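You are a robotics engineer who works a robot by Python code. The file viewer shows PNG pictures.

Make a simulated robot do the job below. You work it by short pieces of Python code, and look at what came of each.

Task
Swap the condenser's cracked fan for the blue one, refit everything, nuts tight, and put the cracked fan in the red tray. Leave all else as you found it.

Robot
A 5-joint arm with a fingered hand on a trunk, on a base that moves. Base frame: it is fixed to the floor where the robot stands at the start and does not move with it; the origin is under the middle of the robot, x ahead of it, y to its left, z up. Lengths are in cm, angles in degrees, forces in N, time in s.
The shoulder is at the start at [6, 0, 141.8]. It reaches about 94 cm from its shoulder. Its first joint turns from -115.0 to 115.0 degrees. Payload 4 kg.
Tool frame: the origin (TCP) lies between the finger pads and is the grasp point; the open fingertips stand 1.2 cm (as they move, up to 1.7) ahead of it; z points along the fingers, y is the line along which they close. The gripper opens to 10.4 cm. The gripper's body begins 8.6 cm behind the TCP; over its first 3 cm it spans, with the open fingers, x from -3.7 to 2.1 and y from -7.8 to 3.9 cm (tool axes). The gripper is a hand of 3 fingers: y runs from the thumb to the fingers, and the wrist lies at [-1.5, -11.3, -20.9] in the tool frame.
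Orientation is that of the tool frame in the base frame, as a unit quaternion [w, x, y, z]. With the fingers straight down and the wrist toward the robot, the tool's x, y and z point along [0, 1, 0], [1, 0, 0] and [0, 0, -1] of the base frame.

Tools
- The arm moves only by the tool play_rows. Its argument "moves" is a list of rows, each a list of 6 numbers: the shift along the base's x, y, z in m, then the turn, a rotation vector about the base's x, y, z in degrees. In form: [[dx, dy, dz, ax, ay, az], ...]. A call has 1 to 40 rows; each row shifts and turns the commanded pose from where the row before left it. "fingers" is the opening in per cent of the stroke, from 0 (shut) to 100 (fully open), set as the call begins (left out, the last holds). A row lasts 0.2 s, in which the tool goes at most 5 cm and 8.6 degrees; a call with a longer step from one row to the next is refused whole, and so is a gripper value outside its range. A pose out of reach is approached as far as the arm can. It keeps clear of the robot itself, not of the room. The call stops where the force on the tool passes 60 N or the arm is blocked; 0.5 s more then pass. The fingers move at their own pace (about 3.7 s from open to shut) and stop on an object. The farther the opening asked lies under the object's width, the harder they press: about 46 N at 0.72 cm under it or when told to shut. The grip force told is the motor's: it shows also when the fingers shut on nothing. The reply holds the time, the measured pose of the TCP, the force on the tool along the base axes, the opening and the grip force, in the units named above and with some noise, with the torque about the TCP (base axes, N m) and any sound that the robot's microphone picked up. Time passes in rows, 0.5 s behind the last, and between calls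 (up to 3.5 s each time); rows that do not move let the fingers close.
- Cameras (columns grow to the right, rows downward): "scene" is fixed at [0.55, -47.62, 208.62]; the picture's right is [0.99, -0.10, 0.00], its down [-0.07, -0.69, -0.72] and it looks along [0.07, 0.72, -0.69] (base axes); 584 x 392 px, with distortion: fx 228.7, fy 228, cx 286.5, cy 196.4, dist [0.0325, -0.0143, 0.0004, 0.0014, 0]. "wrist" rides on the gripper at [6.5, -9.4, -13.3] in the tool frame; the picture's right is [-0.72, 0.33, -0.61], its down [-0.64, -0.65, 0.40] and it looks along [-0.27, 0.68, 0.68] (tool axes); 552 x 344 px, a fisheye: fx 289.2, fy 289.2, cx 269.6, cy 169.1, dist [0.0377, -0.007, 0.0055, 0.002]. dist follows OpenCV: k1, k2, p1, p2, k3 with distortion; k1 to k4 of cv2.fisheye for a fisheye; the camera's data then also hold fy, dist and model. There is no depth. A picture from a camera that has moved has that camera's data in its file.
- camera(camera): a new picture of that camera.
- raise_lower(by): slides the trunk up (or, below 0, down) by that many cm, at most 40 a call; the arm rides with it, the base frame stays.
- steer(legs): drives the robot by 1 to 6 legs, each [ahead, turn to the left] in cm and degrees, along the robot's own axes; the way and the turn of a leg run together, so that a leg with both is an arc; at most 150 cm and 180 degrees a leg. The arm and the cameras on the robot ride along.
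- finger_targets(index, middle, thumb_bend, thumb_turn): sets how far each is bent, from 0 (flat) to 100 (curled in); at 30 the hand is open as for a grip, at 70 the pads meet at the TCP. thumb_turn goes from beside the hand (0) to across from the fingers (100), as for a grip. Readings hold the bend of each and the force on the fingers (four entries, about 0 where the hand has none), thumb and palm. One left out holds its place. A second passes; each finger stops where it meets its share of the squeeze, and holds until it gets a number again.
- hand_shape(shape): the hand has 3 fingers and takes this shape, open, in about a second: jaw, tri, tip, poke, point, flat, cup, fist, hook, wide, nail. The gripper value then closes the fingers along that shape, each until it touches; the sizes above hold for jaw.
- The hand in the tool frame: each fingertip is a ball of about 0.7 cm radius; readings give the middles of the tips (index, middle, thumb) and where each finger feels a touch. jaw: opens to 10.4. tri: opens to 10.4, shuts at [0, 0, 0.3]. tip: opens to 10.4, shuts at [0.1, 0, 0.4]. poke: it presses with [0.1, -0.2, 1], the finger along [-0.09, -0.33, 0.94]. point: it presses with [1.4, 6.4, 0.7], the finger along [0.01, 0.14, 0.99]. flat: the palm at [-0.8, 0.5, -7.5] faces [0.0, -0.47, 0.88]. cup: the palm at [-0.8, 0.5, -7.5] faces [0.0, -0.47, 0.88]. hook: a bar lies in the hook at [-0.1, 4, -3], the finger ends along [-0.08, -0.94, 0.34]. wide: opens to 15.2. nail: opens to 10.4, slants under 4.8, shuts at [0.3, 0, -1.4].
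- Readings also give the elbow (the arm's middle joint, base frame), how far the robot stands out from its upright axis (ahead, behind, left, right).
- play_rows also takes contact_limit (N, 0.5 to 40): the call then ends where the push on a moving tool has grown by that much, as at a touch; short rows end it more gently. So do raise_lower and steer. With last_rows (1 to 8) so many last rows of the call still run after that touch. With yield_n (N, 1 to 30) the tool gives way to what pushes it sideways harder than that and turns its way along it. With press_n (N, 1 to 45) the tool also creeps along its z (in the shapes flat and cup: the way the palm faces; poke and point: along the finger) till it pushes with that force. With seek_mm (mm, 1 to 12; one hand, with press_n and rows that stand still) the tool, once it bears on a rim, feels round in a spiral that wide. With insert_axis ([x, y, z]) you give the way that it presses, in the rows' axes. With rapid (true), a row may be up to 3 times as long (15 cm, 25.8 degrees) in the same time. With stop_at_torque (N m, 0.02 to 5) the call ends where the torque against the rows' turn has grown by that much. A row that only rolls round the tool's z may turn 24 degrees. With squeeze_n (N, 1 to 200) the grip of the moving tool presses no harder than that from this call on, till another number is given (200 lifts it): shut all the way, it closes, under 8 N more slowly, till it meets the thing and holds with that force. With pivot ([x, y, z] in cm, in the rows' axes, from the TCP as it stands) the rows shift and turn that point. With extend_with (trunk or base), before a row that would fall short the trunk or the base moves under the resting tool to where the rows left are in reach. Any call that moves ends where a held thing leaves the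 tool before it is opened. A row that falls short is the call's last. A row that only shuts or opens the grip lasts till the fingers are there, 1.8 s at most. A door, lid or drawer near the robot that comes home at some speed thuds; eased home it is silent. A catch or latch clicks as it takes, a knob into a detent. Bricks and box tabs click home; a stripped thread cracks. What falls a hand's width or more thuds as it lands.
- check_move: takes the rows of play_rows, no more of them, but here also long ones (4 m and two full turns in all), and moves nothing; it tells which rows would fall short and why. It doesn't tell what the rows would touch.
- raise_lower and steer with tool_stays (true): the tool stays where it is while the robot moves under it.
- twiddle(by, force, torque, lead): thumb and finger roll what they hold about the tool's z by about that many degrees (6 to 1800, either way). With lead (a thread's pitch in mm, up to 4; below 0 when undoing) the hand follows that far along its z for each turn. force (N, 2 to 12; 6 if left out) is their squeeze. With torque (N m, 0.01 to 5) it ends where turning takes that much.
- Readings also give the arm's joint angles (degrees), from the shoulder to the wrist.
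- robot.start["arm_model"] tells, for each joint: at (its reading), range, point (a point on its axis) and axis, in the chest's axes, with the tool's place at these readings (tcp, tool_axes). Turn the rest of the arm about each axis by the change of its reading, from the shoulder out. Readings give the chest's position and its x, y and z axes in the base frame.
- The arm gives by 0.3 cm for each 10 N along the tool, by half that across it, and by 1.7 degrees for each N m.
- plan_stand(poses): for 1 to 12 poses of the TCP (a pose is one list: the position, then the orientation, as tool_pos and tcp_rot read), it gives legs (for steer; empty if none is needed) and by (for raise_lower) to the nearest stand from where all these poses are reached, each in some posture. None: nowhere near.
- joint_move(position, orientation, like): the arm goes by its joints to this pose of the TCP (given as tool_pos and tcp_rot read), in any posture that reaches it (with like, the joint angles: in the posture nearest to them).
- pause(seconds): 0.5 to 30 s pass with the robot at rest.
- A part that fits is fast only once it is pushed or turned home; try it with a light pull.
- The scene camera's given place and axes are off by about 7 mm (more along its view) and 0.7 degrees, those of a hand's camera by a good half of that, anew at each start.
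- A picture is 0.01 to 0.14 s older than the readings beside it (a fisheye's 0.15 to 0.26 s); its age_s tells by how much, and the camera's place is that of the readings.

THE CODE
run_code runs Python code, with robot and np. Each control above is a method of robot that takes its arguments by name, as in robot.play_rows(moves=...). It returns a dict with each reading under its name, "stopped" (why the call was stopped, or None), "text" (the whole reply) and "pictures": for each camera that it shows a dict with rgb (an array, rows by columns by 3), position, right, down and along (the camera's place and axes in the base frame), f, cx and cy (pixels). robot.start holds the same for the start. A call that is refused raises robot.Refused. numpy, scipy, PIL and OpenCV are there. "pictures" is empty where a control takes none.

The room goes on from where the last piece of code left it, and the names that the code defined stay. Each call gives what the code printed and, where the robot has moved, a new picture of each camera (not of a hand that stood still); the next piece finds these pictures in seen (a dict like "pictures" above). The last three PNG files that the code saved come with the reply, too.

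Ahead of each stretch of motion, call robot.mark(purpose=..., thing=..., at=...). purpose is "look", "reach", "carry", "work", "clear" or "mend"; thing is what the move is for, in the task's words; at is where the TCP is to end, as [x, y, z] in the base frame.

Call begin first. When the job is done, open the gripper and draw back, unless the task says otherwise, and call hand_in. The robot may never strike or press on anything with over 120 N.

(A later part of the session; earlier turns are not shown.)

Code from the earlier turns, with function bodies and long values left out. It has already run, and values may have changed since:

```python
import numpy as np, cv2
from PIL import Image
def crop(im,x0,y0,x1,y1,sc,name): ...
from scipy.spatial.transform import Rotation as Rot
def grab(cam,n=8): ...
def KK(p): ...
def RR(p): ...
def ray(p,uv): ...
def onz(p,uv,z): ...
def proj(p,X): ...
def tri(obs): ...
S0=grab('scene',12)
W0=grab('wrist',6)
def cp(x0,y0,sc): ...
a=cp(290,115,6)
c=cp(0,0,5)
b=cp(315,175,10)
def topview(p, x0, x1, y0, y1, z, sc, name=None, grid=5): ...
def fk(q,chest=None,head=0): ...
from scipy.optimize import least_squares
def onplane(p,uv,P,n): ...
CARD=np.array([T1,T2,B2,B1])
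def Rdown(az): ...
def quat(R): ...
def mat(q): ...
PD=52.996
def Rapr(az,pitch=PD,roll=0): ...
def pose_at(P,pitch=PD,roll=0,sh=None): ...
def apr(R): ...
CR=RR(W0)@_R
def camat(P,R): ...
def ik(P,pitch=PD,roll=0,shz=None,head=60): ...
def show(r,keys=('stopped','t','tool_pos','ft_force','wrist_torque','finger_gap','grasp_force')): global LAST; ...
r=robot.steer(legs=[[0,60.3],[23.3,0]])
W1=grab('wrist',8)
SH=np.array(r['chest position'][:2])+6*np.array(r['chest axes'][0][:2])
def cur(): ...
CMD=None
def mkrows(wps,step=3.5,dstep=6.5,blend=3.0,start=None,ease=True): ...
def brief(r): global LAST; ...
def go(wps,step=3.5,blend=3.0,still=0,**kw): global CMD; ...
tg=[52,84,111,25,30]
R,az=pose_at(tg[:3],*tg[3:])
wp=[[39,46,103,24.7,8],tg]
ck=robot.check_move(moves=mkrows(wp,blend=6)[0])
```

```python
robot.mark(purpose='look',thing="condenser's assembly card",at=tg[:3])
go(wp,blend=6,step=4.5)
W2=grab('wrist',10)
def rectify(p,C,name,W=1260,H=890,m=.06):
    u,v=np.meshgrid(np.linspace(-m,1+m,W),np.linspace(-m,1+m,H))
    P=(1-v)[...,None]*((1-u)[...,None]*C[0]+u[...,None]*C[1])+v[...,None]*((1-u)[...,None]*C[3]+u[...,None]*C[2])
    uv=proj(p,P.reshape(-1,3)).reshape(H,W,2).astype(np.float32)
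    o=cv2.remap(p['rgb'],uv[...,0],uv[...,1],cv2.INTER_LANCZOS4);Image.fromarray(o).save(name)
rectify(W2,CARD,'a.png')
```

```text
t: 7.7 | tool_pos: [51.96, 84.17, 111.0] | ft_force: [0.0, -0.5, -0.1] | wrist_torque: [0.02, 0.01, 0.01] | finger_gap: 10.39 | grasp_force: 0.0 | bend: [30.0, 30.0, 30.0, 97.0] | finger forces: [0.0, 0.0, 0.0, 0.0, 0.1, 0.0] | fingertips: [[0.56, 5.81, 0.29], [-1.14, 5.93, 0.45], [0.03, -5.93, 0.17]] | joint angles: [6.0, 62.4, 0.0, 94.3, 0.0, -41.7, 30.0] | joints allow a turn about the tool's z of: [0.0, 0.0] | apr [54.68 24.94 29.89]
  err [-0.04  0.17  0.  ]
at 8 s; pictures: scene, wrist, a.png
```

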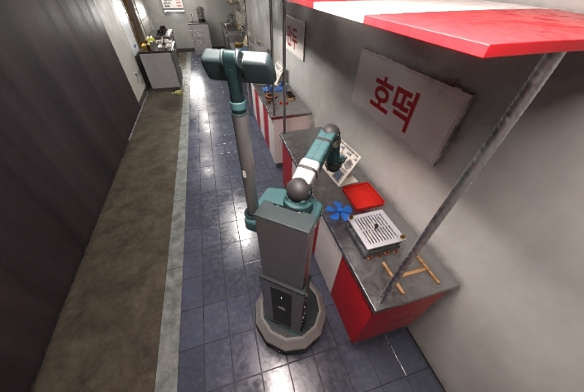

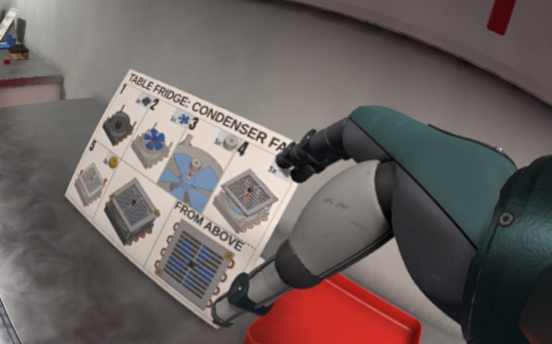

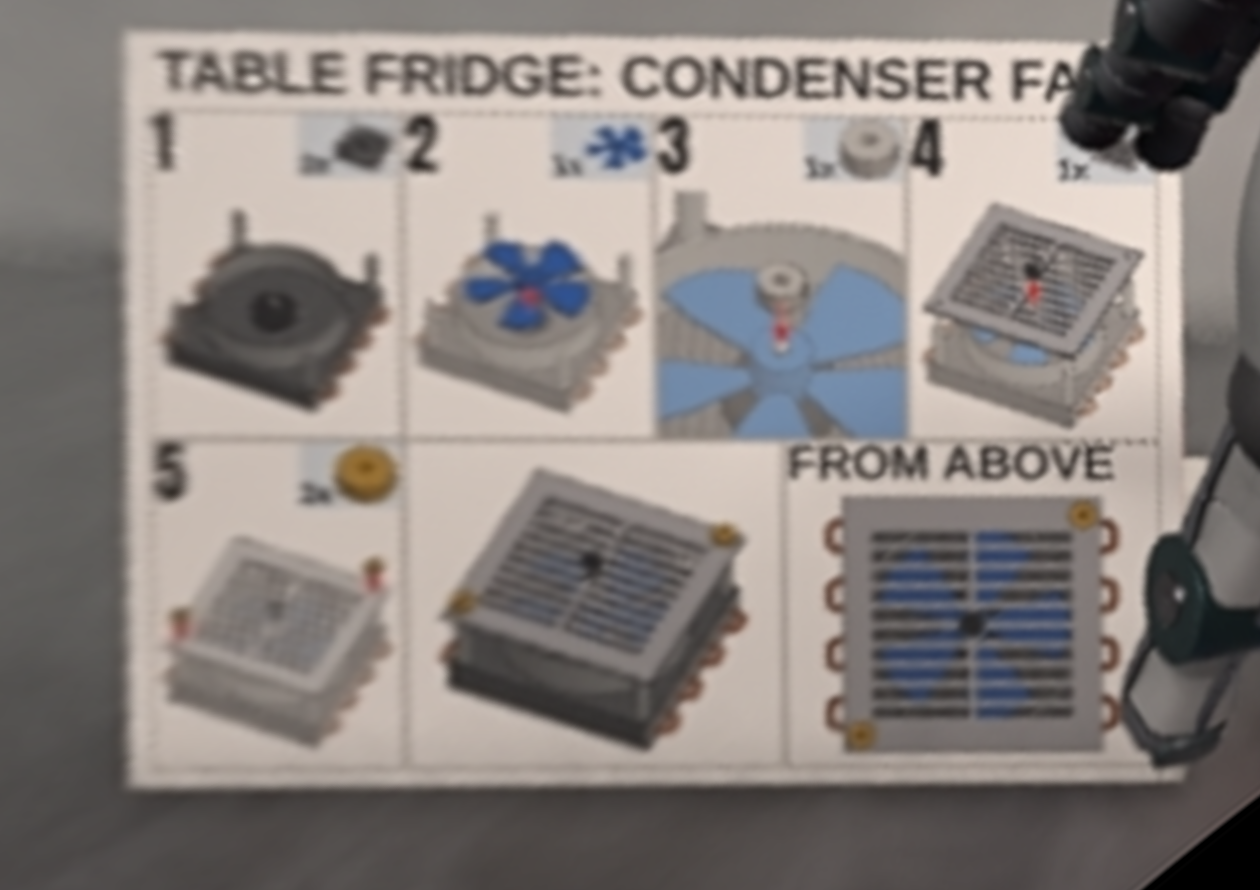

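```python
def sub(C,u0,u1,v0,v1):
    f=lambda u,v:(1-v)*((1-u)*C[0]+u*C[1])+v*((1-u)*C[3]+u*C[2]); return np.array([f(u0,v0),f(u1,v0),f(u1,v1),f(u0,v1)])
rectify(W2,sub(CARD,.48,1,.08,.56),'a.png',1300,850,0)
robot.mark(purpose='reach',thing='near brass nut',at=[52.5,45.9,95.5])
go([[52.5,45.9,120]],step=4.5)
W3=grab('wrist',8)
crop(W3['rgb'],0,0,400,344,3,'b.png')
```

```text
t: 10.2 | tool_pos: [52.48, 46.11, 119.87] | ft_force: [-0.8, 0.5, -0.2] | wrist_torque: [-0.04, 0.05, -0.02] | finger_gap: 10.39 | grasp_force: 0.1 | bend: [30.0, 30.0, 30.0, 97.0] | finger forces: [0.0, 0.0, 0.1, 0.0, 0.0, 0.1] | fingertips: [[0.56, 5.81, 0.29], [-1.14, 5.93, 0.45], [0.03, -5.93, 0.17]] | joint angles: [34.5, 20.1, 0.0, 137.9, 0.0, -14.9, 0.0] | joints allow a turn about the tool's z of: [0.0, 0.0] | apr [26.15 53.15  0.06]
  err [-0.02  0.21 -0.13]
at 10 s; pictures: scene, wrist, a.png, b.png
```

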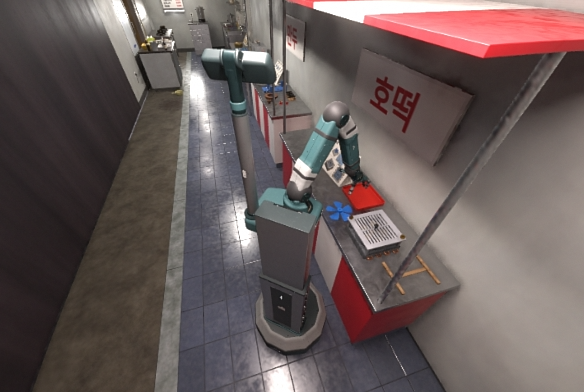

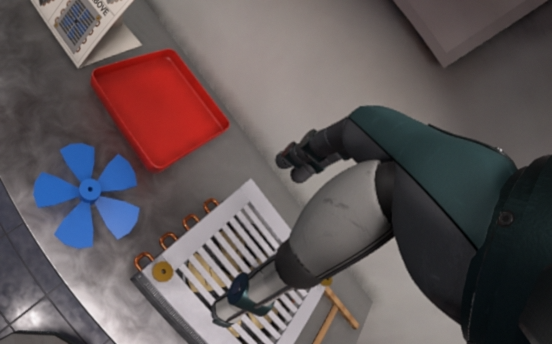

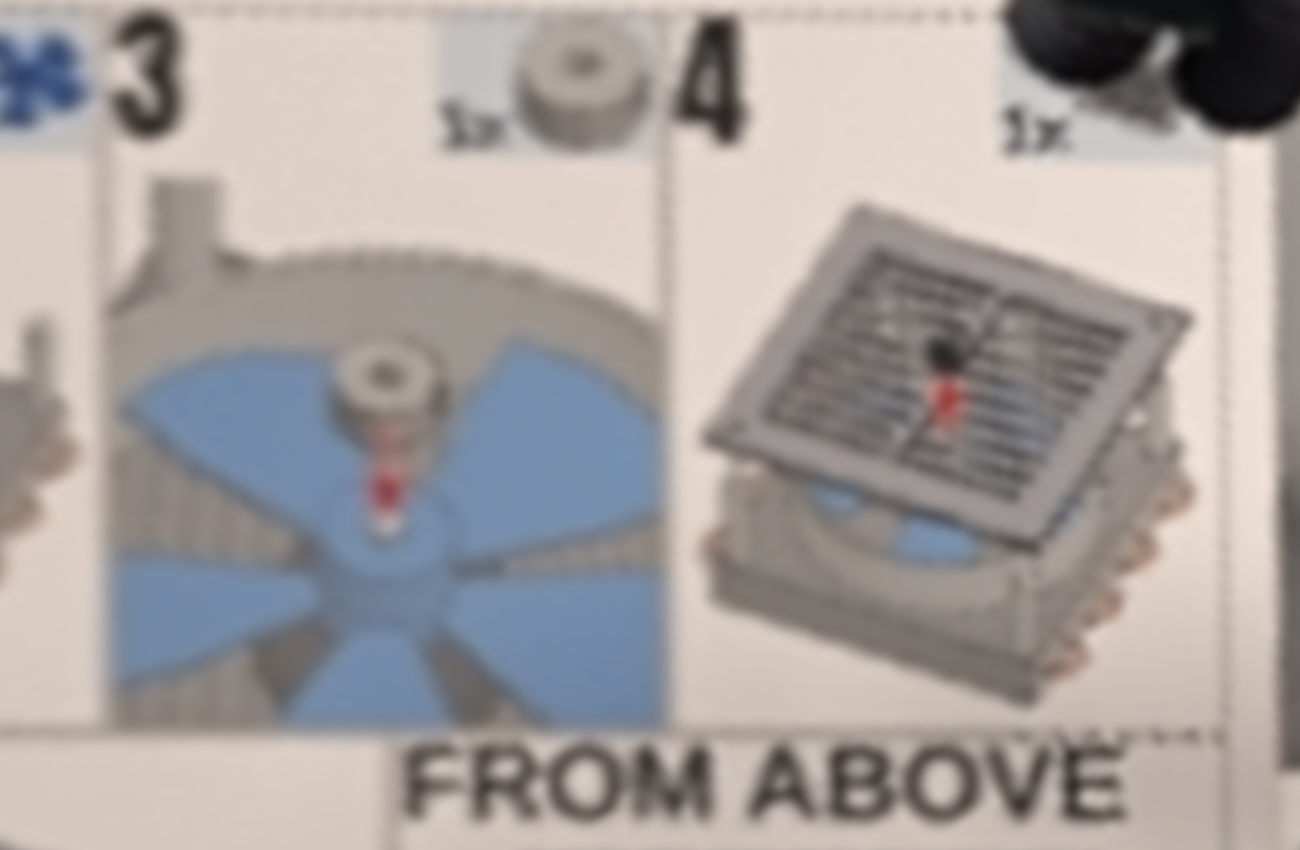

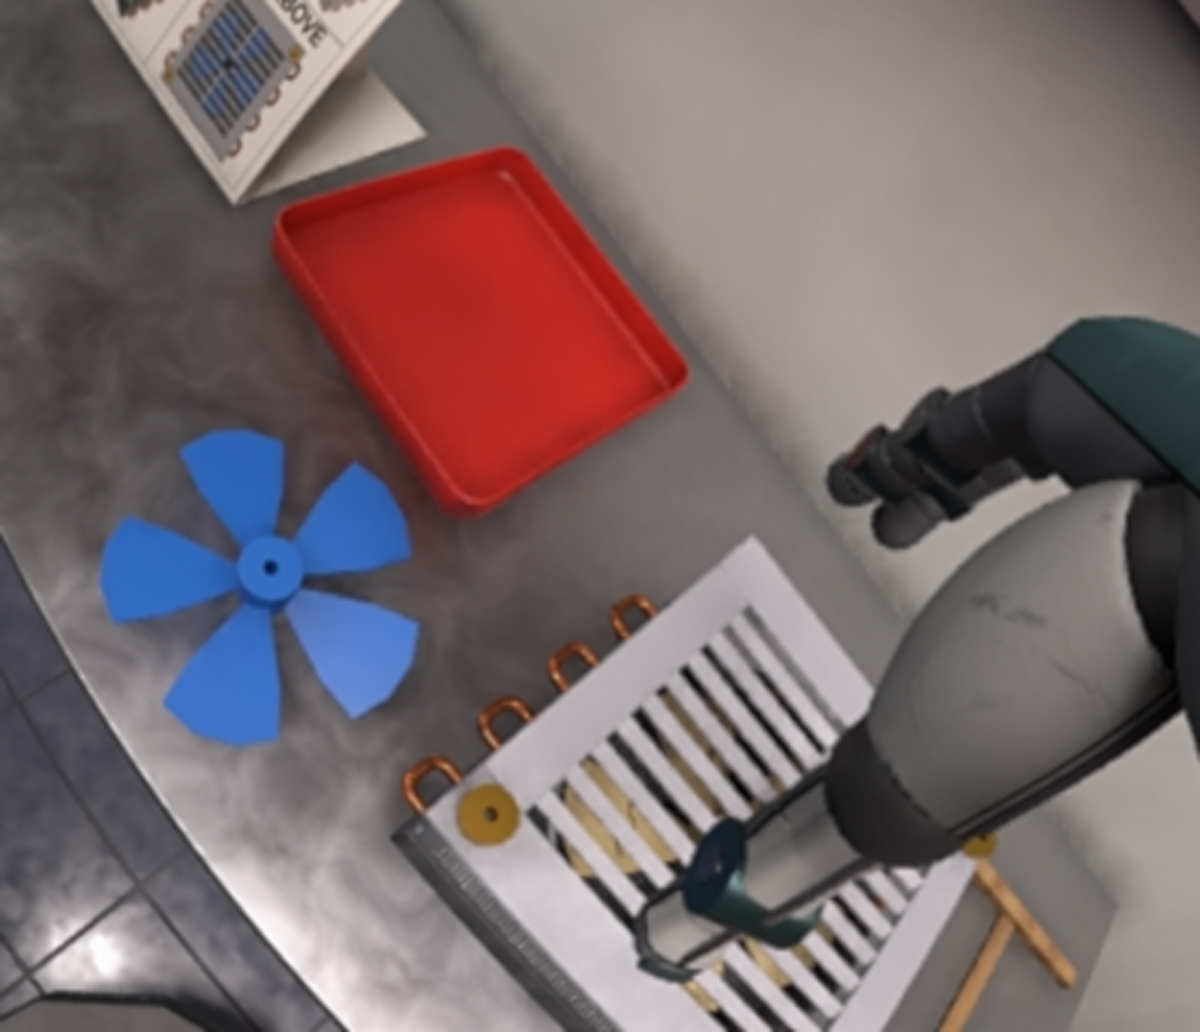

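```python
ps=[robot.camera(camera='wrist') for _ in range(3)]
print(ps[0].keys())
for q in ps: print(np.array(q['pictures']['wrist']['position']).tolist(),q['pictures']['wrist']['along'].tolist())
W3['r']=LAST
r=robot.raise_lower(by=-14);show(r);CMD=None
W4=grab('wrist',8);W4['r']=LAST
crop(W4['rgb'],0,0,400,344,3,'b.png')
```

```text
dict_keys(['stopped', 'text', 'taken', 'pictures'])
[41.3, 47.68, 133.16] [0.7319, 0.06, -0.6788]
[41.3, 47.68, 133.16] [0.7319, 0.06, -0.6788]
[41.3, 47.68, 133.16] [0.7319, 0.06, -0.6788]
t: 12.4
tool_pos: [52.63, 46.01, 106.11]
tcp_rot: [-0.001, 0.529, 0.848, -0.001]
ft_force: [-0.3, 0.6, 0.4]
wrist_torque: [0.01, 0.0, 0.01]
finger_gap: 10.39
grasp_force: 0.1
shape: jaw
bend: [30.0, 30.0, 30.0, 97.0]
finger forces: [0.2, 0.0, 0.0, 0.0, 0.0, 0.0]
fingertips: [[0.56, 5.81, 0.29], [-1.14, 5.93, 0.45], [0.03, -5.93, 0.17]]
joint angles: [34.6, 19.9, 0.0, 137.6, 0.0, -14.5, 0.0]
elbow: [27.66, 32.34, 158.53]
trunk travel left (down, up): [-79.1, 19.9]
robot x, y, heading: [11.25, 20.27, 60.8]
stands out: [48.9, 28.6, 32.6, 32.6]
chest position: [11.47, 20.36, 127.71]
chest axes: [[0.4896, 0.8719, -0.0002], [-0.8719, 0.4896, 0.0002], [0.0003, 0.0001, 1.0]]
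at 12 s; pictures: scene, wrist, b.png
```

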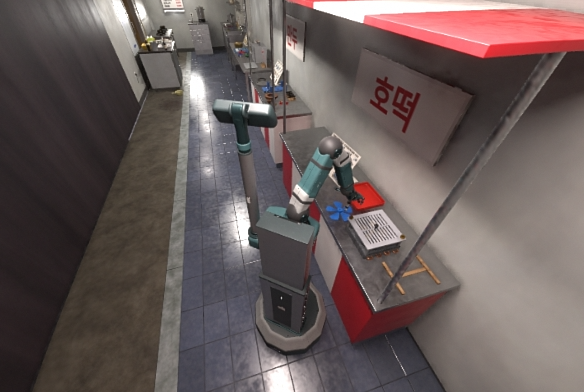

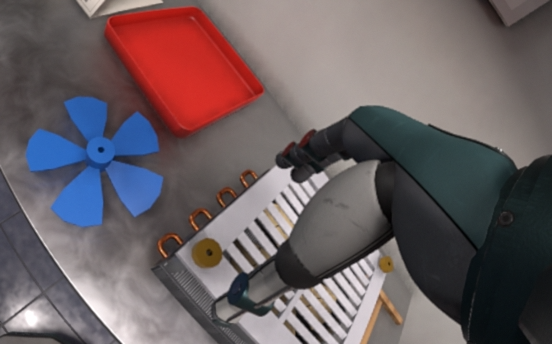

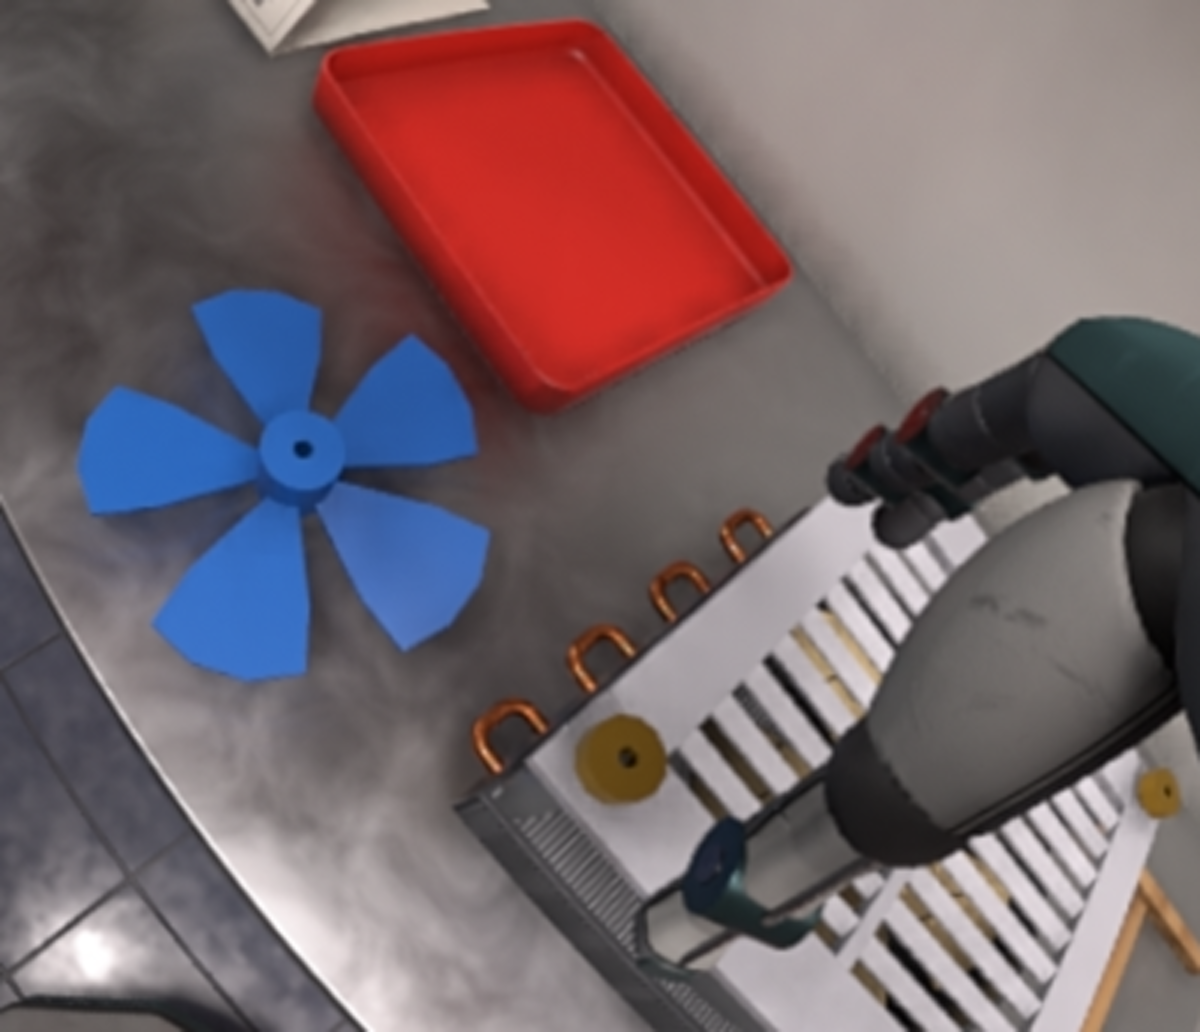

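```python
def zoom(p,u,v,h=30,sc=10,marks=None,gain=1.,polys=None):
    u=int(round(u));v=int(round(v))
    im=cv2.copyMakeBorder(p['rgb'],100,100,100,100,cv2.BORDER_CONSTANT)[v-h+100:v+h+100,u-h+100:u+h+100]
    if gain!=1: im=(255*(im/255.)**(1/gain)).astype(np.uint8)
    o=cv2.resize(im,None,fx=sc,fy=sc,interpolation=cv2.INTER_CUBIC)
    f=lambda x,y:(int(round((x-(u-h)+.5)*sc-.5)),int(round((y-(v-h)+.5)*sc-.5)))
    for x in range(u-h,u+h):
        if x%5==0:
            X=f(x,0)[0];cv2.line(o,(X,0),(X,8),(0,255,0),1);cv2.line(o,(X,o.shape[0]-8),(X,o.shape[0]),(0,255,0),1)
            if x%10==0: cv2.putText(o,str(x),(X-12,22),0,.42,(0,255,0))
    for y in range(v-h,v+h):
        if y%5==0:
            Y=f(0,y)[1];cv2.line(o,(0,Y),(8,Y),(0,255,0),1)
            if y%10==0: cv2.putText(o,str(y),(10,Y+4),0,.42,(0,255,0))
    if marks is not None:
        for m in marks: cv2.drawMarker(o,f(*m),(0,255,0),cv2.MARKER_CROSS,9,1)
    for pl in polys or []:
        for m in pl: cv2.circle(o,f(*m),1,(0,255,0),-1)
    return o
def sheet(ims,name,cols=2):
    while len(ims)%cols: ims=ims+[np.zeros_like(ims[0])]
    Image.fromarray(np.vstack([np.hstack(ims[i:i+cols]) for i in range(0,len(ims),cols)])).save(name)
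TC=camat([0,0,0],np.eye(3))
def ball(p,C,r_,n=30):
    d=np.array(C)-p['position'];d/=np.linalg.norm(d);e1=np.cross(d,[0,0,1.]);e1/=np.linalg.norm(e1);e2=np.cross(d,e1)
    return proj(p,[C+r_*(e1*np.cos(t)+e2*np.sin(t)) for t in np.linspace(0,6.283,n)])
def circ(p,C,r_,n=40): return proj(p,[np.array(C)+r_*np.array([np.cos(t),np.sin(t),0]) for t in np.linspace(0,6.283,n)])
tips=np.array(LAST['fingertips']);pl=[ball(TC,t,.7) for t in tips];print(proj(TC,tips),proj(TC,[0,0,0]))
sheet([zoom(W3,163,271),zoom(W4,207,253),zoom(W4,295,165,gain=1.8,polys=pl),zoom(W4,228,305,gain=1.5,polys=pl)],'a.png')
sheet([zoom(W3,90,189),zoom(W4,100,151),zoom(W1,145,130),zoom(W4,385,264)],'b.png')
t3=cp(0,0,3);f1=cp(60,70,7);g1=cp(190,130,5)
print(tri([(W3,t3(490,814)),(W4,t3(627,757))]))
print(tri([(W3,t3(269,568)),(W4,t3(303,449)),(W1,f1(617,395))]))
print(tri([(W3,t3(425,815)),(W4,t3(527,763)),(W1,g1(382,137))]))
print(tri([(W3,t3(391,836)),(W4,t3(455,806)),(W1,g1(86,493))]))
```

```text
[[282.28 160.26]
 [297.24 174.73]
 [220.49 314.95]] [[263.08 225.41]]
(array([54.22, 45.42, 95.74]), [array([-0.4, -1. ]), array([0.7, 1.4])])
(array([52.97, 62.33, 85.21]), [array([ 0.2, -0.7]), array([-0.1,  1.2]), array([-0.1, -0.4])])
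(array([51.85, 46.67, 94.73]), [array([-0.4, -0.2]), array([2.3, 1.8]), array([-1.6, -1. ])])
(array([52.91, 46.27, 82.45]), [array([ 0. , -0.5]), array([0.7, 1.3]), array([-0.8, -0.6])])
at 12 s; pictures: a.png, b.png
```

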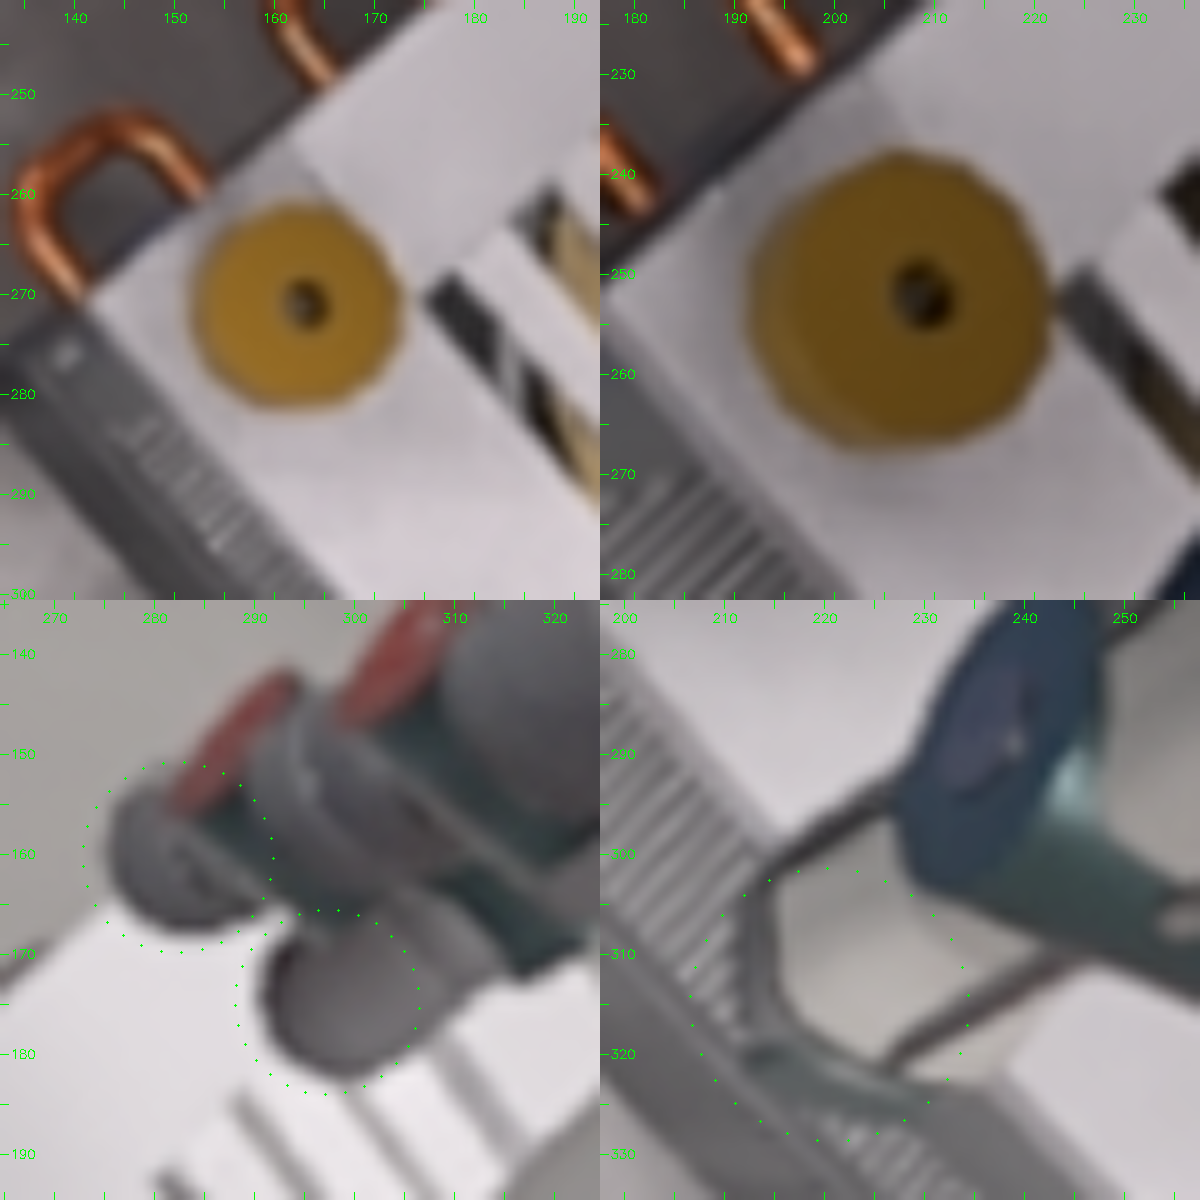

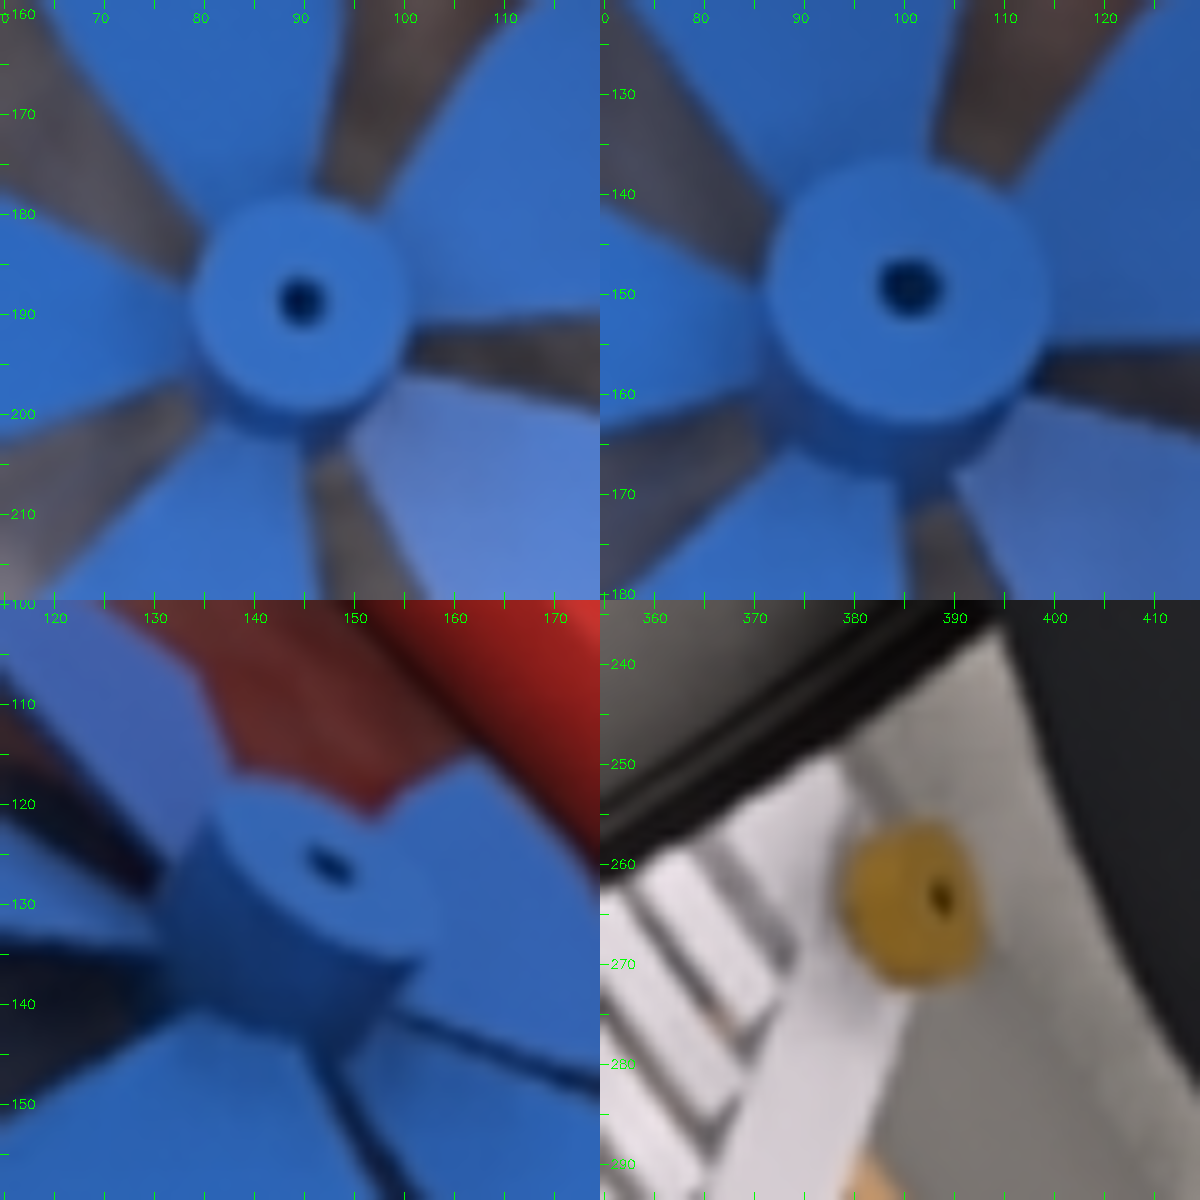

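```python
V={'S0':S0,'W0':W0,'W1':W1,'W2':W2,'W3':W3,'W4':W4}
OBS=[]
def ob(name,**kw):
    for k,uv in kw.items(): OBS.append((name,k,np.array(uv[:2],float),uv[2] if len(uv)>2 else .5))
c1=cp(40,0,7)
ob('nutA',W3=(163.1,271.0,.3),W4=(208.8,252.0,.3),S0=b(365,419))
ob('nutB',W4=(388.6,263.1,.3),S0=b(880,613))
ob('hub',W3=(89.7,188.7,.3),W4=(100.6,149.4,.3),W1=(147.6,126.1,.3),S0=b(250,342))
ob('g1',W3=(141.3,271),W4=(176.5,253,1),W1=g1(382,135),S0=b(322,425))
ob('g2',W3=t3(753,535),S0=b(670,342),W1=g1(530,42)+(1,))
ob('g4',W1=g1(1133,875),S0=b(530,745))
ob('basec',W3=t3(391,836),W4=t3(455,806),W1=g1(86,493))
ob('cardc',W3=t3(233,205),W4=t3(272,54),W1=c1(440,358),S0=b(243,120))
ob('cardf',W3=t3(427,135),W4=t3(490,7),S0=b(432,66))
ob('b1',W3=t3(163,703),W4=t3(152,625),W1=f1(314,655))
ob('b2',W3=t3(278,739),W4=t3(306,673),W1=f1(698,776))
ob('b3',W3=t3(354,718),W4=t3(405,651),W1=f1(845,822))
ob('b4',W3=t3(419,624),W4=t3(490,533),W1=f1(960,645))
ob('b5',W3=t3(411,555),W4=t3(477,455),W1=f1(865,548))
ob('b6',W3=t3(356,462),W4=t3(414,334),W1=f1(720,318))
ob('b7',W3=t3(180,451),W4=t3(192,307),W1=f1(312,158))
ob('b8',W3=t3(114,622),W4=t3(91,514),W1=f1(190,402))
ob('b9',W3=t3(127,517),W4=t3(120,386),W1=f1(163,250))
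ob('corner',S0=a(515,1175),W0=c(452,722))
ob('farcorner',S0=a(1022,1018),W0=c(383,58)+(1,),W3=t3(1118,905)+(1,))
TOBS=[(tips[0],(283.4,159.6)),(tips[1],(298.3,174.2))]
def adj(p,m,e=None):
    q=dict(p);R=RR(p);q['position']=np.array(p['position'])+R.T@m[:3]
    R=Rot.from_rotvec(m[3:],degrees=True).as_matrix()@R
    if e is not None:
        q['position']=q['position']+e[:3];R=Rot.from_rotvec(e[3:],degrees=True).as_matrix()@R
    q['right'],q['down'],q['along']=R;return q
PRI={}
def BA(verbose=True):
    global PT,VA,MW,MS,TCA
    names=sorted({o[0] for o in OBS});vs=[k for k in V if k[0]=='W' and any(o[1]==k for o in OBS)]
    X0=[PRI[n][0] if n in PRI else tri([(V[o[1]],o[2]) for o in OBS if o[0]==n])[0] for n in names]
    x0=np.r_[np.zeros(12+6*len(vs)),np.ravel(X0)]
    byv={k:[o for o in OBS if o[1]==k] for k in V}
    def un(x):
        cams={k:adj(V[k],x[6:12]) for k in V if k[0]=='S'}
        for i,k in enumerate(vs): cams[k]=adj(V[k],x[:6],x[12+6*i:18+6*i])
        return cams,dict(zip(names,x[12+6*len(vs):].reshape(-1,3)))
    def res(x):
        cams,P=un(x);r_=[x[:3]/.25,x[3:6]/.25,x[6:9]/.6,x[9:12]/.5,(x[12:12+6*len(vs)].reshape(-1,6)/[.08,.08,.08,.12,.12,.12]).ravel()]
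        for k,os_ in byv.items():
            if os_: r_.append(((proj(cams[k],[P[o[0]] for o in os_])-[o[2] for o in os_])/np.array([o[3] for o in os_])[:,None]).ravel())
        r_.append((proj(adj(TC,x[:6]),[t[0] for t in TOBS])-[t[1] for t in TOBS]).ravel()/1.)
        for n,(X,sg) in PRI.items(): r_.append((P[n]-X)/np.array(sg))
        return np.concatenate(r_)
    so=least_squares(res,x0,loss='soft_l1',f_scale=2);VA,PT=un(so.x);MW=so.x[:6];MS=so.x[6:12];TCA=adj(TC,MW)
    sd=np.sqrt(np.diag(np.linalg.inv(so.jac.T@so.jac)))
    print('cost',so.cost,len(so.fun)-len(x0),'wrist',MW,sd[:6],'scene',MS)
    for i,n in enumerate(names):
        if verbose is True or n in verbose: print(n,PT[n],sd[12+6*len(vs)+3*i:][:3],[(o[1],np.round(proj(VA[o[1]],PT[n])[0]-o[2],1).tolist()) for o in OBS if o[0]==n])
for k in('W3','W4'):
    _R=mat(V[k]['r']['tcp_rot']);print(_R.T@(V[k]['position']-V[k]['r']['tool_pos']),np.round(RR(V[k])@_R,4).tolist())
print(np.round(CR,4).tolist())
BA()
```

```text
[  6.33  -9.39 -13.26] [[-0.7183, 0.3256, -0.6148], [-0.6417, -0.6512, 0.4051], [-0.2684, 0.6856, 0.6767]]
[  6.47  -9.28 -13.14] [[-0.7193, 0.326, -0.6134], [-0.641, -0.6519, 0.4052], [-0.2678, 0.6847, 0.678]]
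[[-0.7192, 0.3277, -0.6126], [-0.6409, -0.6531, 0.4031], [-0.268, 0.6826, 0.6799]]
cost 16.508176793586436 64 wrist [-0.02  0.06 -0.2   0.01  0.25  0.09] [0.09 0.09 0.22 0.2  0.21 0.16] scene [ 0.14 -0.07 -0.58  0.06 -0.37  0.24]
b1 [44.3  58.37 82.2 ] [0.21 0.14 0.2 ] [('W3', [-0.2, -0.0]), ('W4', [-0.1, -0.1]), ('W1', [0.2, 0.2])]
b2 [49.22 53.77 83.57] [0.21 0.13 0.19] [('W3', [0.0, -0.1]), ('W4', [0.0, 0.1]), ('W1', [-0.1, -0.1])]
b3 [54.   53.14 82.23] [0.21 0.13 0.21] [('W3', [-0.1, -0.0]), ('W4', [0.0, -0.0]), ('W1', [0.0, 0.0])]
b4 [59.87 56.3  83.59] [0.23 0.15 0.23] [('W3', [-0.0, 0.2]), ('W4', [0.3, 0.1]), ('W1', [-0.3, -0.2])]
b5 [61.92 60.72 82.22] [0.24 0.17 0.25] [('W3', [-0.2, 0.5]), ('W4', [0.2, -0.5]), ('W1', [-0.0, 0.1])]
b6 [60.7  67.24 83.77] [0.24 0.2  0.25] [('W3', [0.1, -0.0]), ('W4', [-0.1, 0.0]), ('W1', [0.0, -0.0])]
b7 [50.5  71.47 83.64] [0.22 0.21 0.23] [('W3', [-0.1, -0.2]), ('W4', [-0.1, 0.1]), ('W1', [0.1, 0.1])]
b8 [43.42 63.14 83.58] [0.21 0.16 0.2 ] [('W3', [-0.1, 0.1]), ('W4', [0.3, 0.1]), ('W1', [-0.2, -0.2])]
b9 [46.33 69.18 82.34] [0.22 0.2  0.24] [('W3', [-0.2, -0.5]), ('W4', [-0.6, -0.0]), ('W1', [0.7, 0.6])]
basec [52.58 46.22 82.34] [0.21 0.12 0.2 ] [('W3', [0.2, 0.1]), ('W4', [-0.1, 0.0]), ('W1', [-0.1, -0.1])]
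cardc [59.72 89.63 82.51] [0.29 0.37 0.31] [('W3', [0.3, 0.1]), ('W4', [-0.4, -0.3]), ('W1', [0.2, 0.3]), ('S0', [-0.5, -0.1])]
cardf [78.17 95.06 82.09] [0.65 0.84 0.76] [('W3', [-0.0, -0.0]), ('W4', [0.0, 0.0]), ('S0', [-0.0, 0.1])]
corner [52.55 -7.94 81.85] [0.47 0.22 0.37] [('S0', [-0.2, 0.4]), ('W0', [-0.1, -0.1])]
farcorner [106.27   1.64  81.53] [0.57 0.33 0.38] [('S0', [0.2, -0.2]), ('W0', [0.0, -0.0]), ('W3', [-0.5, 0.4])]
g1 [51.65 46.65 94.59] [0.19 0.1  0.15] [('W3', [0.2, 0.2]), ('W4', [0.5, 0.4]), ('W1', [-0.4, -0.2]), ('S0', [0.2, -0.6])]
g2 [77.29 51.28 94.2 ] [0.33 0.17 0.29] [('W3', [-0.0, -0.0]), ('S0', [0.1, 0.2]), ('W1', [0.1, -0.2])]
g4 [56.25 21.33 94.39] [0.35 0.22 0.18] [('W1', [-0.0, 0.0]), ('S0', [0.0, -0.1])]
hub [52.71 62.43 84.9 ] [0.21 0.15 0.19] [('W3', [0.1, 0.0]), ('W4', [0.0, 0.0]), ('W1', [-0.1, -0.1]), ('S0', [-0.0, 0.1])]
nutA [53.88 45.34 95.91] [0.23 0.1  0.32] [('W3', [-0.1, -0.2]), ('W4', [0.1, 0.1]), ('S0', [0.2, -0.1])]
nutB [79.76 27.42 95.71] [0.38 0.23 0.27] [('W4', [0.0, -0.0]), ('S0', [-0.0, 0.1])]
at 12 s; pictures: none, as the robot has not moved
```

```python
SH=np.array([11.37,20.27])+6*np.array([0.4896,0.8719]);SHZ=127.75
robot.mark(purpose='reach',thing='near brass nut',at=[53.9,45.3,95.8])
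brief(robot.hand_shape(shape='tip'))
go([[53.9,45.33,98.5]],step=1.2,fingers=45)
W5=grab('wrist',8);V['W5']=W5
w=adj(W5,MW)
sheet([zoom(w,255,232,60,8,polys=[circ(w,PT['nutA'],1.3)]+[ball(TCA,t,.6) for t in np.array(LAST['fingertips'])],marks=proj(w,PT['nutA']))],'a.png',1)
```

```text
t: 13.3 | tool_pos: [52.45, 45.93, 106.05] | ft_force: [-0.7, -0.5, -0.1] | wrist_torque: [0.01, 0.0, -0.01] | finger_gap: 9.8 | grasp_force: 0.0 | bend: [31.0, 92.0, 30.0, 97.0] | finger forces: [0.1, 0.0, 0.0, 0.0, 0.1, 0.0] | fingertips: [[0.03, 5.77, 0.23], [-0.84, -0.33, -4.46], [0.03, -5.93, 0.17]] | joint angles: [34.5, 19.9, 0.0, 137.8, 0.0, -14.7, 0.0] | apr [26.3  53.15  0.06]
t: 15.4 | tool_pos: [53.96, 45.45, 98.51] | ft_force: [0.1, 0.1, -0.1] | wrist_torque: [-0.01, 0.01, 0.01] | finger_gap: 4.62 | grasp_force: 0.0 | bend: [51.0, 93.0, 52.0, 100.0] | finger forces: [0.1, 0.1, 0.0, 0.1, 0.0, 0.0] | fingertips: [[0.01, 3.01, 0.44], [-0.91, -0.44, -4.65], [-0.03, -3.11, 0.3]] | joint angles: [36.1, 34.8, 0.0, 134.0, 0.0, -25.9, -0.2] | joints allow a turn about the tool's z of: [0.0, 0.0] | apr [24.62 52.84 -0.05]
  err [0.06 0.12 0.01]
at 15 s; pictures: scene, wrist, a.png
```

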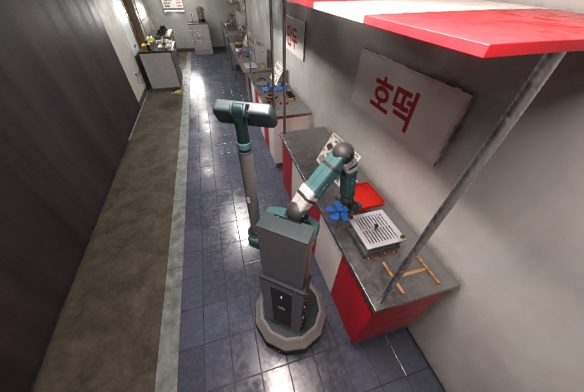

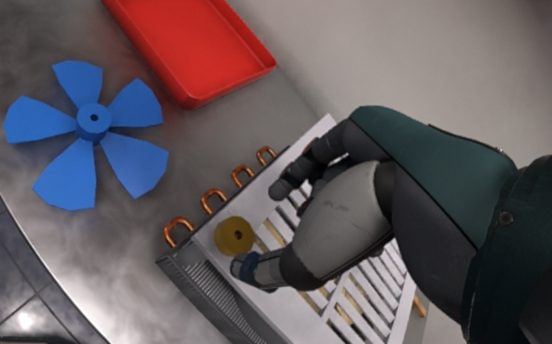

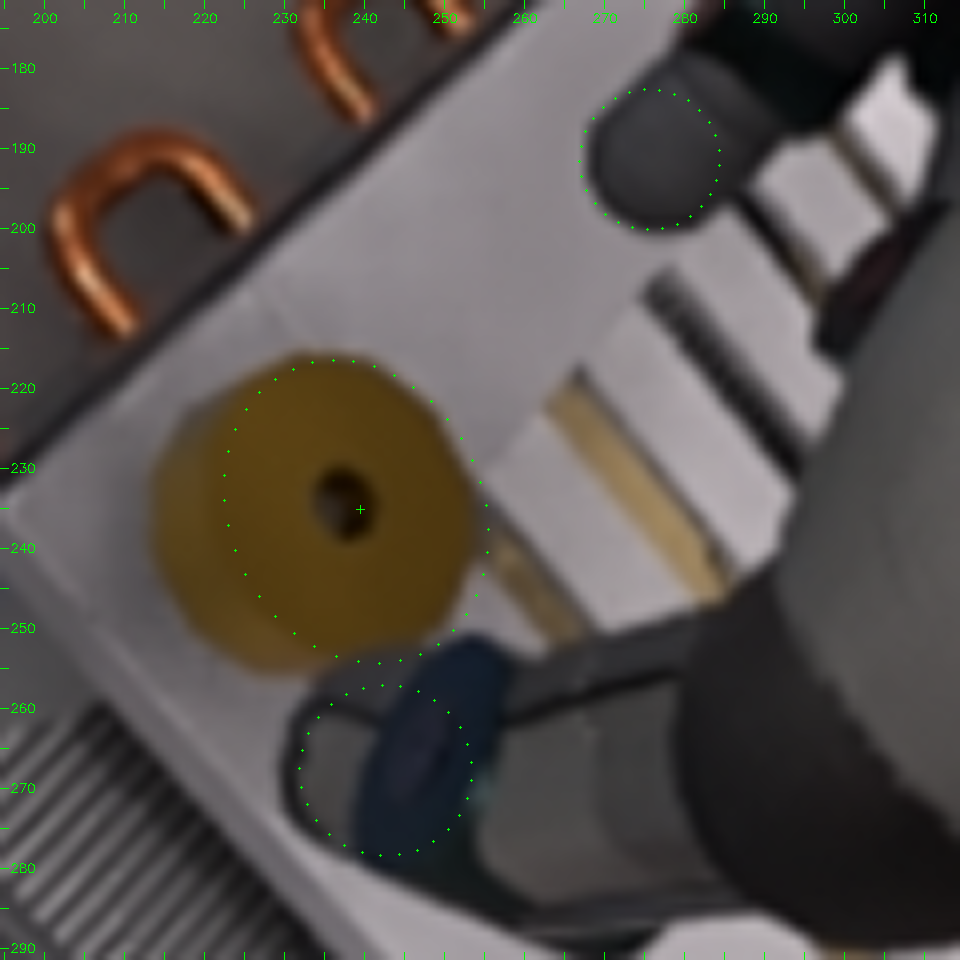

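```python
def dark(p,u,v,rad=6):
    g=p['rgb'].astype(float).sum(2)
    for _ in range(3):
        yy,xx=np.mgrid[:g.shape[0],:g.shape[1]];d=np.hypot(xx-u,yy-v);m=d<rad
        bg=np.median(g[(d>=rad)&(d<rad+1.5)]);lo=g[m].min();w_=np.clip((bg-g)/(bg-lo),.1,.6)-.1;w_*=m
        u,v=(w_*xx).sum()/w_.sum(),(w_*yy).sum()/w_.sum()
    return u,v
h=dark(W5,94,117);print(h)
ob('hub',W5=h+(.3,));ob('nutA',W5=(237.6,234.5,.3));ob('g1',W5=(193.2,234.7,.7))
TOBS.append((np.array([0.01,3.01,0.44]),(276.3,191.3)))
ns=['g1','g2','basec','b1','b2','b3','b4','b5','b6']
sheet([zoom(w,*proj(w,PT[n])[0],15,12,marks=proj(w,PT[n])) for n in ns],'a.png',3)
BA(['nutA','g1','hub'])
```

```text
(np.float64(93.86295851497412), np.float64(117.20784120890032))
cost 25.016900643996134 72 wrist [-0.02  0.09 -0.33 -0.06  0.32  0.14] [0.09 0.08 0.23 0.2  0.21 0.16] scene [ 0.15  0.02 -0.58  0.05 -0.34  0.32]
g1 [51.65 46.78 94.46] [0.19 0.09 0.17] [('W3', [-0.1, -0.3]), ('W4', [0.1, -0.4]), ('W1', [-0.8, -0.4]), ('S0', [0.2, -0.6]), ('W5', [0.9, 1.6])]
hub [52.7  62.56 84.7 ] [0.2  0.13 0.2 ] [('W3', [0.2, 0.1]), ('W4', [0.1, 0.1]), ('W1', [-0.0, 0.1]), ('S0', [-0.1, 0.2]), ('W5', [-0.2, -0.2])]
nutA [53.9  45.37 95.72] [0.21 0.08 0.25] [('W3', [-0.0, -0.1]), ('W4', [-0.0, 0.2]), ('S0', [0.2, 0.1]), ('W5', [0.0, -0.1])]
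at 15 s; pictures: a.png
```

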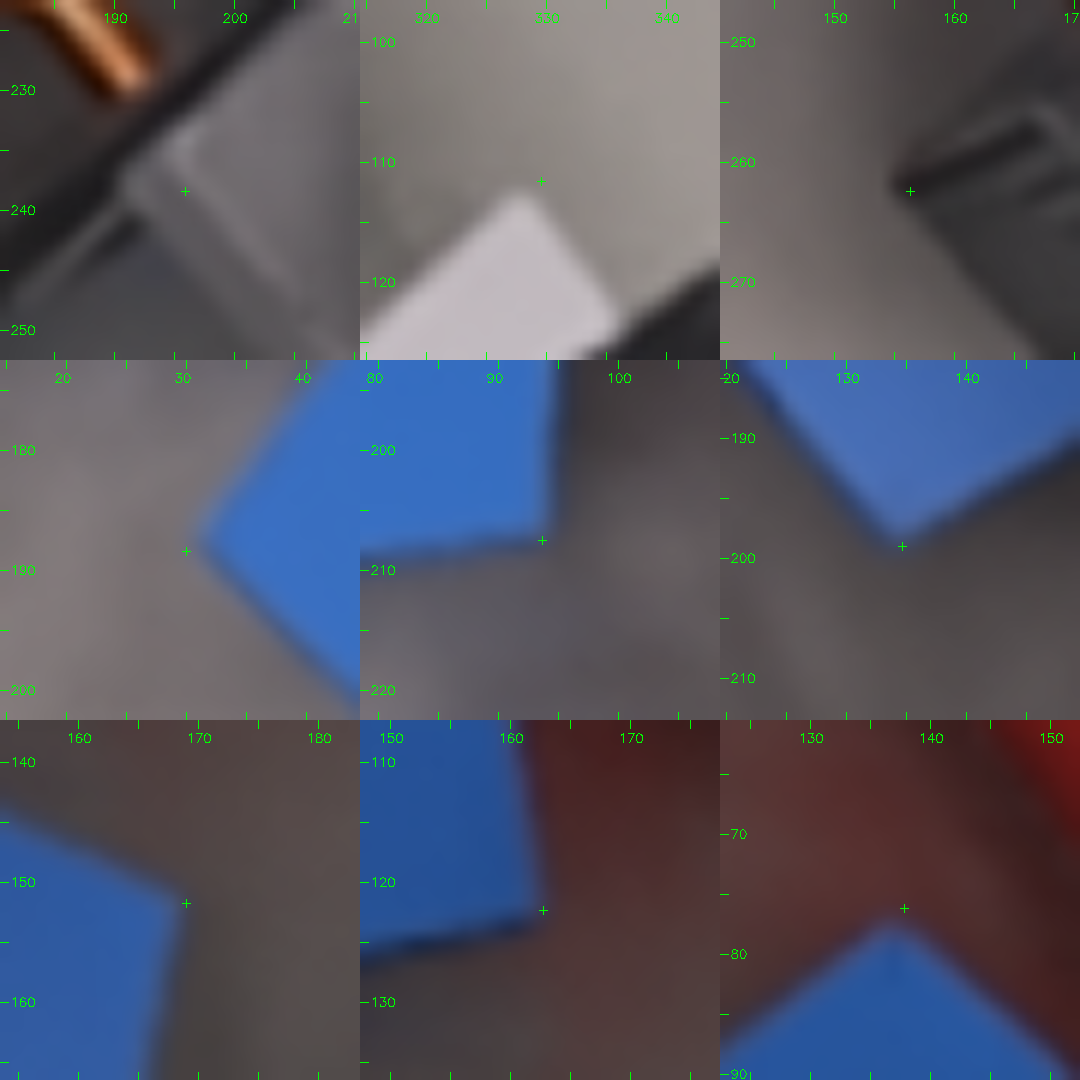

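```python
OBS[:]=[o for o in OBS if not(o[0]=='g1' and o[1]=='W5')]
ob('g1',W5=(194,234.5,1.));ob('g2',W5=(327.8,112));ob('basec',W5=(154.3,262));ob('b1',W5=(30.8,187.5));ob('b2',W5=(94.6,207.5));ob('b3',W5=(134.3,199));ob('b4',W5=(168.8,151.6));ob('b5',W5=(162.6,123));ob('b6',W5=(137,77))
def resync(g=.4):
    global CMD
    P,R=cur()
    if CMD is None: CMD=(P,R);return
    CMD=(CMD[0]+g*(P-CMD[0]),Rot.from_rotvec(g*.5*Rot.from_matrix(R@CMD[1].T).as_rotvec()).as_matrix()@CMD[1])
resync(.5)
r=go([[53.9,45.37,95.62]],step=.5,fingers=35,contact_limit=3)
W6=grab('wrist',8);V['W6']=W6
w=adj(W6,MW)
sheet([zoom(w,255,232,60,8,gain=1.3,polys=[circ(w,PT['nutA'],1.3)]+[ball(TCA,t,.6) for t in np.array(LAST['fingertips'])],marks=proj(w,PT['nutA']))],'a.png',1)
```

```text
t: 17.5 | tool_pos: [53.98, 45.38, 95.85] | ft_force: [-0.4, -0.1, 1.2] | wrist_torque: [0.04, -0.03, -0.01] | finger_gap: 3.61 | grasp_force: 0.0 | bend: [56.0, 93.0, 57.0, 100.0] | finger forces: [0.8, 0.0, 0.0, 0.0, 0.1, 0.0] | fingertips: [[0.01, 2.46, 0.41], [-0.91, -0.44, -4.65], [-0.01, -2.59, 0.31]] | touch: [[0.29, 2.69, 1.21], -, -] | joint angles: [36.0, 39.9, 0.0, 132.7, 0.0, -29.7, -0.2] | joints allow a turn about the tool's z of: [0.0, 0.0] | stopped in row 7: the force on the tool changed by as much as was asked; the commanded pose now lies on the row's line, as far along as the tool got | apr [24.59 52.78 -0.21]
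at 17 s; pictures: scene, wrist, a.png
```

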